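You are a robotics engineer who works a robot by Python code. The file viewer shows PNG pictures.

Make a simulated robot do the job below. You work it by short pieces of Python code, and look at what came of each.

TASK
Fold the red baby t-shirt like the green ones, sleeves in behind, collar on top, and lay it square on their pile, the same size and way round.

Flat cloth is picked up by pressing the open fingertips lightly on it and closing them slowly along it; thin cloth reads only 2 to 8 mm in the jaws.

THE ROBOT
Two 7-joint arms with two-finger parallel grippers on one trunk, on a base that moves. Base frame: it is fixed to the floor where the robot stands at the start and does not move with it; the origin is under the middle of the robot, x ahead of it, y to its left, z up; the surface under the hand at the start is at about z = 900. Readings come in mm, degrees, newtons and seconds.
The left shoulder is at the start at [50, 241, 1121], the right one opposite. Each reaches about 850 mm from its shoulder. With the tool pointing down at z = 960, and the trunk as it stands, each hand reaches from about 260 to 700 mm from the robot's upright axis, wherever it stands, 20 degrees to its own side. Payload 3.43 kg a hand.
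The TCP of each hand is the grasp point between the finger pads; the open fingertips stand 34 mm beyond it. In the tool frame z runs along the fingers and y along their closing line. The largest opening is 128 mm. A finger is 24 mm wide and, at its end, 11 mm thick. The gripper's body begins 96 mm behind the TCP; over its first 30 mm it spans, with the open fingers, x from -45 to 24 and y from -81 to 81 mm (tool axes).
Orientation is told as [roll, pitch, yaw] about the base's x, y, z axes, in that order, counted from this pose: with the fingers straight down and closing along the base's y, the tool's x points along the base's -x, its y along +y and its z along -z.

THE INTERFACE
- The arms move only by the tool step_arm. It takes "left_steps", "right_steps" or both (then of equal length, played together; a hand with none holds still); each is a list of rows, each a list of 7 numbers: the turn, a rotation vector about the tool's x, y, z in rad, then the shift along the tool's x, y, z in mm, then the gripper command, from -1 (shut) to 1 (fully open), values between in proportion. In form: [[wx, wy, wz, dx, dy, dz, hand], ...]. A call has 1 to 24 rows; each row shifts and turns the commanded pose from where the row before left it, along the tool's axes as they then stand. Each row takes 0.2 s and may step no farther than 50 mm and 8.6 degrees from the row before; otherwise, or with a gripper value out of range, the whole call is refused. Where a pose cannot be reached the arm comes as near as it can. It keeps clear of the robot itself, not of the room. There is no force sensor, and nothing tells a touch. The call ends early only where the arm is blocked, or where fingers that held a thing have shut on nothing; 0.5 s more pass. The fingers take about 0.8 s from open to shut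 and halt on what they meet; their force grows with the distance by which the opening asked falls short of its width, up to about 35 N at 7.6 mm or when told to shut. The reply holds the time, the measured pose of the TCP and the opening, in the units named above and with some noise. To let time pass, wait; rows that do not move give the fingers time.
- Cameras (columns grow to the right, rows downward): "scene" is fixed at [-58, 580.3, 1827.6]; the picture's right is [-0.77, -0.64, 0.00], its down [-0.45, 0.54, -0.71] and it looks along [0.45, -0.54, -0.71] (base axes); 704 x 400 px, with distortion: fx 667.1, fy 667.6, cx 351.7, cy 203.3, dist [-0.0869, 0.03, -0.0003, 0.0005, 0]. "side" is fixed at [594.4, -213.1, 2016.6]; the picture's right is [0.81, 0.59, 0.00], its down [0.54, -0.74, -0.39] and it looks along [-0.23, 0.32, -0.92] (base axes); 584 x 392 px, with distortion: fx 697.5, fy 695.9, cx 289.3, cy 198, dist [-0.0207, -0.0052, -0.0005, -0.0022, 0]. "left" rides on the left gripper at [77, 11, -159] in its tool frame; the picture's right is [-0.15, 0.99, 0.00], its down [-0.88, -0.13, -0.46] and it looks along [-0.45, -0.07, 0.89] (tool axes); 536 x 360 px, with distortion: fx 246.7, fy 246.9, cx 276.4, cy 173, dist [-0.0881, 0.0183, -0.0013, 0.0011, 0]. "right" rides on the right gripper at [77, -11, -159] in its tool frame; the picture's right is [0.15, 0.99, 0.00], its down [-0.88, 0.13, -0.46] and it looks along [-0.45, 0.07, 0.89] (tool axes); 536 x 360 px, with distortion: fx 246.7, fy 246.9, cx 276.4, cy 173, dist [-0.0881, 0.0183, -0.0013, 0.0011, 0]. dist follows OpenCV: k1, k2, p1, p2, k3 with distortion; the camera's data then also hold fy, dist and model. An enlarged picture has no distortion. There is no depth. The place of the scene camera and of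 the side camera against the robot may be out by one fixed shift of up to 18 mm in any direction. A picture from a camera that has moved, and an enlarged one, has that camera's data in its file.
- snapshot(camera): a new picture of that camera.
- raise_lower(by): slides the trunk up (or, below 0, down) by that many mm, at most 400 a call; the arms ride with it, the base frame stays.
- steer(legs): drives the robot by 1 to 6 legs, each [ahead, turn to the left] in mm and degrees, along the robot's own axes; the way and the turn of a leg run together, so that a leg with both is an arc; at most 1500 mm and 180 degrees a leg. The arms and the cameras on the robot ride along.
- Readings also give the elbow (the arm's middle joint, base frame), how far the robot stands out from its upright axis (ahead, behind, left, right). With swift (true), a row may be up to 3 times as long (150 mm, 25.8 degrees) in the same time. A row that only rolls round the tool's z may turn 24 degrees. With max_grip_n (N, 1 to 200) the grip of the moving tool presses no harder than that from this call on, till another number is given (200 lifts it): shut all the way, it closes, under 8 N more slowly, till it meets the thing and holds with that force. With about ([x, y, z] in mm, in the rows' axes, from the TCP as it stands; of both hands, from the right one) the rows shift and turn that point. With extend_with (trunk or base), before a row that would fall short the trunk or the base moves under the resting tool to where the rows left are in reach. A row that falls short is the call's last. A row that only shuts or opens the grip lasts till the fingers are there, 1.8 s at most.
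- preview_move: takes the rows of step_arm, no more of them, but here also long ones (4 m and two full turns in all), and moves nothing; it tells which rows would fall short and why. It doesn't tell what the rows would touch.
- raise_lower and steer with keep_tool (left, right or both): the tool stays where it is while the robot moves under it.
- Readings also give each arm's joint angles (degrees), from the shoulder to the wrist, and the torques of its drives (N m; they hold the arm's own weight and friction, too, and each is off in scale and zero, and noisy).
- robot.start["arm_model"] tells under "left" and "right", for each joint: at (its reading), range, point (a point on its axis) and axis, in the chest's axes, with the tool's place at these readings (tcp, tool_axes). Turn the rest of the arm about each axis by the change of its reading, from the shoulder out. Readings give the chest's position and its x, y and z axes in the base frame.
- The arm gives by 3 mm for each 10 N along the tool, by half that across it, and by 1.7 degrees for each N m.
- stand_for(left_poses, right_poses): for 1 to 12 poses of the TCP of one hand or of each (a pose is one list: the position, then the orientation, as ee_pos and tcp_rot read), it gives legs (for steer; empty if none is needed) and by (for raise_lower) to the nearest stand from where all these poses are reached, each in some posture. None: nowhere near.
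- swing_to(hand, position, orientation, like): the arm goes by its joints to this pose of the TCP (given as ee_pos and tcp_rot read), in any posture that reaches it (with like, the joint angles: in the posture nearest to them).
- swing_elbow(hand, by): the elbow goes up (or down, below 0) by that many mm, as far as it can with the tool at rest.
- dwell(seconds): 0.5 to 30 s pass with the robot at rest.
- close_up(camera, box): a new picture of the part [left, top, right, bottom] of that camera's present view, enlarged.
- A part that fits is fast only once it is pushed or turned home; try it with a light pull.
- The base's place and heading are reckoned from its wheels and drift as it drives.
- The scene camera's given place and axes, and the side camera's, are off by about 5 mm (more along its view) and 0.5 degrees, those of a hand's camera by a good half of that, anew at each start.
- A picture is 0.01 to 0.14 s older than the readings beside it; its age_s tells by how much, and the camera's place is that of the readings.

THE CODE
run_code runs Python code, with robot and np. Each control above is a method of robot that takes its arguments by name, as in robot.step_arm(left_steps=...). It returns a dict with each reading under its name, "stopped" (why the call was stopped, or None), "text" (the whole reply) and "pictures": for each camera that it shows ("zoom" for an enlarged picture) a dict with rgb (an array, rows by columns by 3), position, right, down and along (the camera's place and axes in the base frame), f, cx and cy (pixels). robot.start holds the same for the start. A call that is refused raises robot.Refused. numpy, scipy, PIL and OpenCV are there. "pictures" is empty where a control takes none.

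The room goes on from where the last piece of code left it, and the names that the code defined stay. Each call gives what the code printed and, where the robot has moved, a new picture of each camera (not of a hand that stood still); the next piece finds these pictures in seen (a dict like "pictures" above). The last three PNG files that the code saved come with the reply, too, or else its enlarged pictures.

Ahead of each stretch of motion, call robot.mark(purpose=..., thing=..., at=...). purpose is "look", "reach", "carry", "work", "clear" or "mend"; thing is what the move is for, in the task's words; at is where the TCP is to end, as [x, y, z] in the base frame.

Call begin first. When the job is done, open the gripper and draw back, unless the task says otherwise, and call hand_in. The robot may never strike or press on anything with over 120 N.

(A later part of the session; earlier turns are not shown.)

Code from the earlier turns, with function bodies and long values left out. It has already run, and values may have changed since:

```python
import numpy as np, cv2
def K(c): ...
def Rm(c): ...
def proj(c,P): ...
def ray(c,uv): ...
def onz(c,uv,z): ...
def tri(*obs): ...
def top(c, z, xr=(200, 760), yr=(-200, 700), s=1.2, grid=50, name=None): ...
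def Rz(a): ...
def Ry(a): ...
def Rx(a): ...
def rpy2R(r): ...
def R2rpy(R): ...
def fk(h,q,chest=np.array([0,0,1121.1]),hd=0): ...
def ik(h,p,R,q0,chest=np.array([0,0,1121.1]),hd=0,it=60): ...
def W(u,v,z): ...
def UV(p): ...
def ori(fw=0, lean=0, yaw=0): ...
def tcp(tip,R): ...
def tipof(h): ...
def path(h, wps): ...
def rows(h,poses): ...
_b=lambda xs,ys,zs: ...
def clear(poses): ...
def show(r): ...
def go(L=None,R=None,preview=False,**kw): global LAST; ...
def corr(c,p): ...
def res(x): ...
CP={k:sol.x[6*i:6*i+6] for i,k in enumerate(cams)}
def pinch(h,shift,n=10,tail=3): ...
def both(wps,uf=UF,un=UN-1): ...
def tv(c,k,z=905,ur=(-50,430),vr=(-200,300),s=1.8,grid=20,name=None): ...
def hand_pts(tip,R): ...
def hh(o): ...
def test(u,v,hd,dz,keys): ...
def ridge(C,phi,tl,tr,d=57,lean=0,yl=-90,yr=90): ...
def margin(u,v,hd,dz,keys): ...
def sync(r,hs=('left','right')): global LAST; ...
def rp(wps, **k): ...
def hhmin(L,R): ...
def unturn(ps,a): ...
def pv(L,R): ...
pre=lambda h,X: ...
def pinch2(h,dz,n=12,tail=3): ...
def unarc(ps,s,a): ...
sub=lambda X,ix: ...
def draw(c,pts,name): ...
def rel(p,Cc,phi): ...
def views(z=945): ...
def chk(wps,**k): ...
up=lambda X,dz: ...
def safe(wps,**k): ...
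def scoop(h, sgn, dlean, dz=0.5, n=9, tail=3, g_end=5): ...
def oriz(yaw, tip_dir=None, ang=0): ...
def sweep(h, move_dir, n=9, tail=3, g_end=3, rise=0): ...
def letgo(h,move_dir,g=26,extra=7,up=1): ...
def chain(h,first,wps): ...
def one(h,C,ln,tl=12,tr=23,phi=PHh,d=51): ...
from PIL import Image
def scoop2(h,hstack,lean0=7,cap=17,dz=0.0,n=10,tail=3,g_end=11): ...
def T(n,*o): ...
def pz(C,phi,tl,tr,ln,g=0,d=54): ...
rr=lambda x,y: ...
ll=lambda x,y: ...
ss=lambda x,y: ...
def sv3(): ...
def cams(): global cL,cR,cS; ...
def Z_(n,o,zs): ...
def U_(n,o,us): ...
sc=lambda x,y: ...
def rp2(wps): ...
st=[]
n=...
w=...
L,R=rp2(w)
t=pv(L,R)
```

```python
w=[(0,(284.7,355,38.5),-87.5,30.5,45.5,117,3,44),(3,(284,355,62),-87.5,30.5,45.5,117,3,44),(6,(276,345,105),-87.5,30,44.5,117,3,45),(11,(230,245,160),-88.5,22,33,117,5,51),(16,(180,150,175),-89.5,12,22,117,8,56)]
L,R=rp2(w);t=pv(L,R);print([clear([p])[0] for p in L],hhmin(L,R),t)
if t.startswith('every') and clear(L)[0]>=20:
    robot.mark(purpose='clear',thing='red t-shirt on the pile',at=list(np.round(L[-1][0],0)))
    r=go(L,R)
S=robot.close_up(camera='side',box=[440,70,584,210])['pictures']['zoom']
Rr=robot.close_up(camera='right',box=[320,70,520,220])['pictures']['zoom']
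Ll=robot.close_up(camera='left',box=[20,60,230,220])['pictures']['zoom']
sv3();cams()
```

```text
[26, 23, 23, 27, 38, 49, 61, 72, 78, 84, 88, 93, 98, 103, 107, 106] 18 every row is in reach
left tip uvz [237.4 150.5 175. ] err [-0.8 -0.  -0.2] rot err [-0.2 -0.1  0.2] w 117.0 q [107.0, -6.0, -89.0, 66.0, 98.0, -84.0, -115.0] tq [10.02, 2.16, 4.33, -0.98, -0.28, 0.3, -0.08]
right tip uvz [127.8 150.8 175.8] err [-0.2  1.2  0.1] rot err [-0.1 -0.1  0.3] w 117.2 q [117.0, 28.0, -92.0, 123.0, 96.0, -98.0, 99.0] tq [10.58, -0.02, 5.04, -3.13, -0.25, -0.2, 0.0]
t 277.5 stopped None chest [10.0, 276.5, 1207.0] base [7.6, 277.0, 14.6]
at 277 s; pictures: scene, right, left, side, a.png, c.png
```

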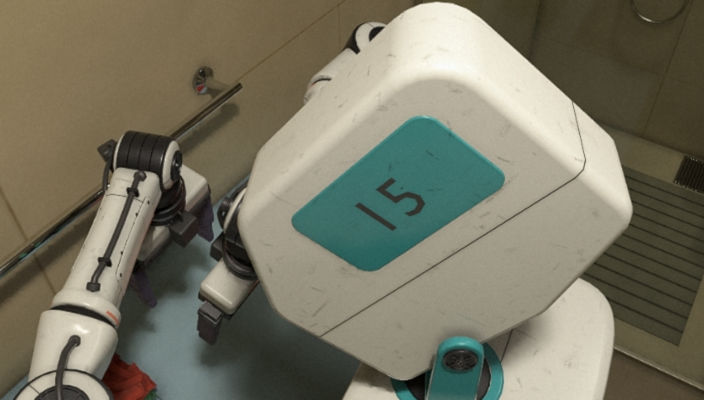

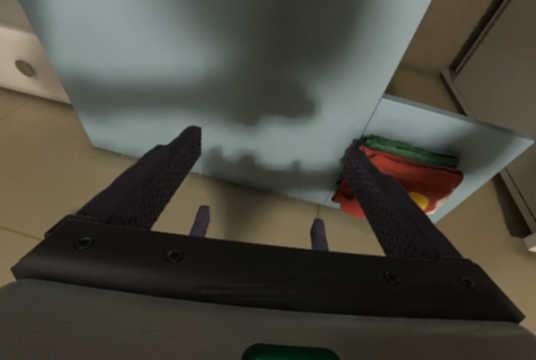

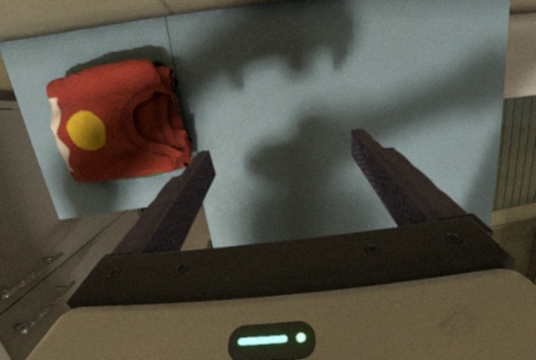

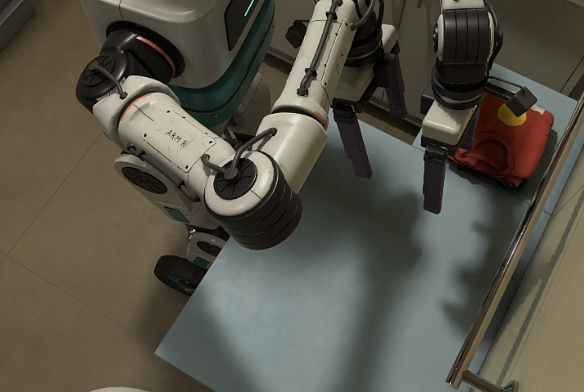

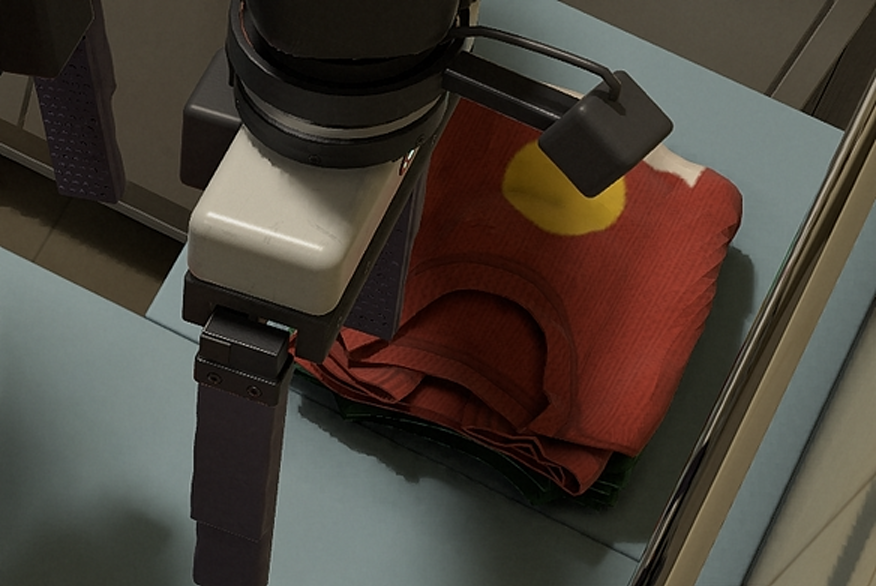

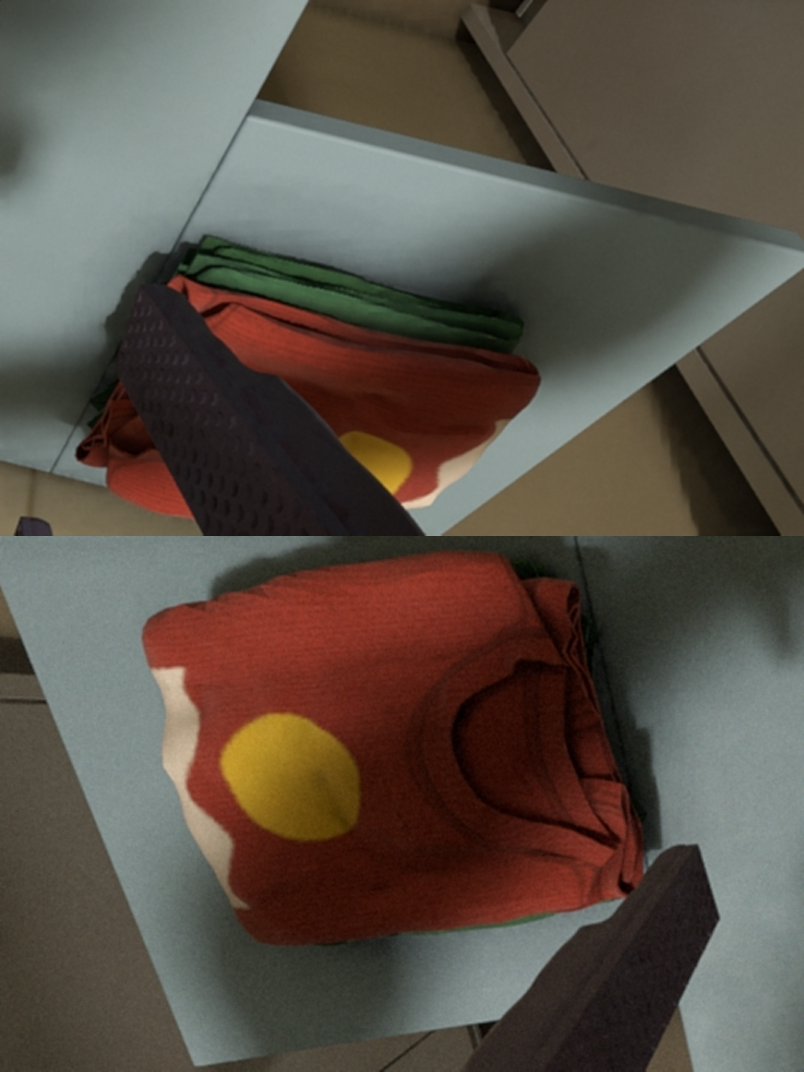

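```python
Sc=robot.close_up(camera='scene',box=[70,335,185,400])['pictures']['zoom'];cSc=corr(Sc,CP['scene'])
Image.fromarray(Sc['rgb']).save('b.png')
T('hem far',ss(577,494),ll(572,581))
T('hem far R',ss(577,494),rr(78,460))
T('hem near',ll(630,897),rr(174,276))
T('shoulder far',ss(636,457),ll(503,556))
T('shoulder far R',ss(636,457),rr(108,485))
T('shoulder near',ll(582,906),rr(204,318))
T('collar far',ss(520,431),ll(568,667))
T('collar near',ss(352,362),ll(622,846))
T('fold near',ll(256,940),rr(541,376))
T('fold far',ss(738,190),ll(143,625))
T('white far',ss(694,187),ll(184,668))
T('white far R',ss(694,187),rr(408,503))
T('white near',ll(248,907),rr(502,420))
T('yolk +v',ll(221,765),rr(412,465))
T('neck front',ss(470,290),ll(454,745))
U_('green top near fold',rr(519,340),(205,209,213));U_('green low near fold',rr(524,324),(205,209,213))
U_('green top hem',rr(180,262),(203,206,209));U_('green low hem',rr(203,236),(203,206,209))
U_('far sil',rr(160,514),(335,345,352))
i1=tv(Ll,'left',z=950,ur=(180,380),vr=(230,470),s=3.4)
Image.fromarray(i1).save('c.png')
```

```text
hem far [343.9 264.6  36. ] [3.4 3.4]
hem far R [340.6 260.7  42.9] [1.7 1.7]
hem near [212.3 268.   31.3] [4.8 4.8]
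shoulder far [356.1 287.5  42.7] [1.9 1.9]
shoulder far R [354.2 284.2  45.5] [0.3 0.3]
shoulder near [215.1 282.3  51.3] [5.4 5.4]
collar far [311.  272.1  45.9] [1.9 1.9]
collar near [236.9 268.5  41.1] [0.3 0.3]
fold near [217.4 436.   30.8] [2. 2.]
fold far [340.4 398.9  79.7] [1.7 1.7]
white far [324.2 388.5  83.1] [1.5 1.5]
white far R [327.7 437.5  23.9] [7.1 7.1]
white near [234.1 424.1  46.5] [0.7 0.7]
yolk +v [293.5 425.4  31.2] [1.7 1.7]
neck front [276.5 317.6  55.9] [11.5 11.5]
green top near fold [[205.0, 416.5, 24.9], [209.0, 421.2, 19.5], [213.0, 425.9, 14.1]]
green low near fold [[205.0, 422.8, 12.5], [209.0, 427.6, 6.8], [213.0, 432.4, 1.2]]
green top hem [[203.0, 262.0, 31.8], [206.0, 263.5, 27.7], [209.0, 264.9, 23.7]]
green low hem [[203.0, 273.7, 8.9], [206.0, 275.3, 4.6], [209.0, 276.9, 0.2]]
far sil [[335.0, 305.7, 69.9], [345.0, 310.0, 62.7], [352.0, 312.9, 57.6]]
at 277 s; pictures: b.png, c.png
```

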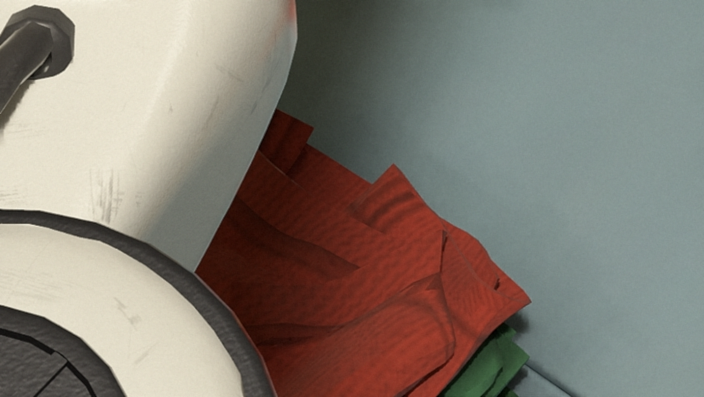

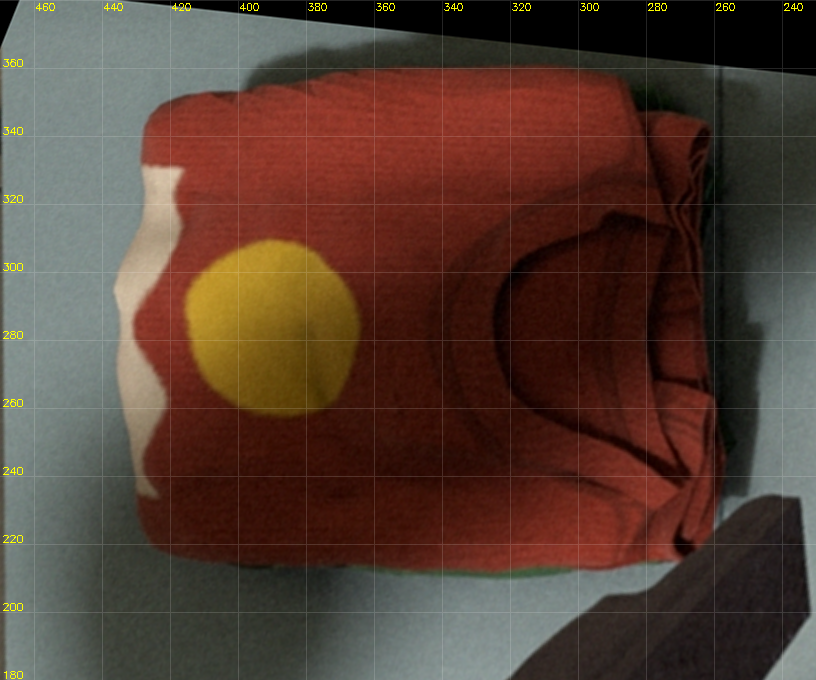

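Request:
hand_in()

```text
Handed in.
```

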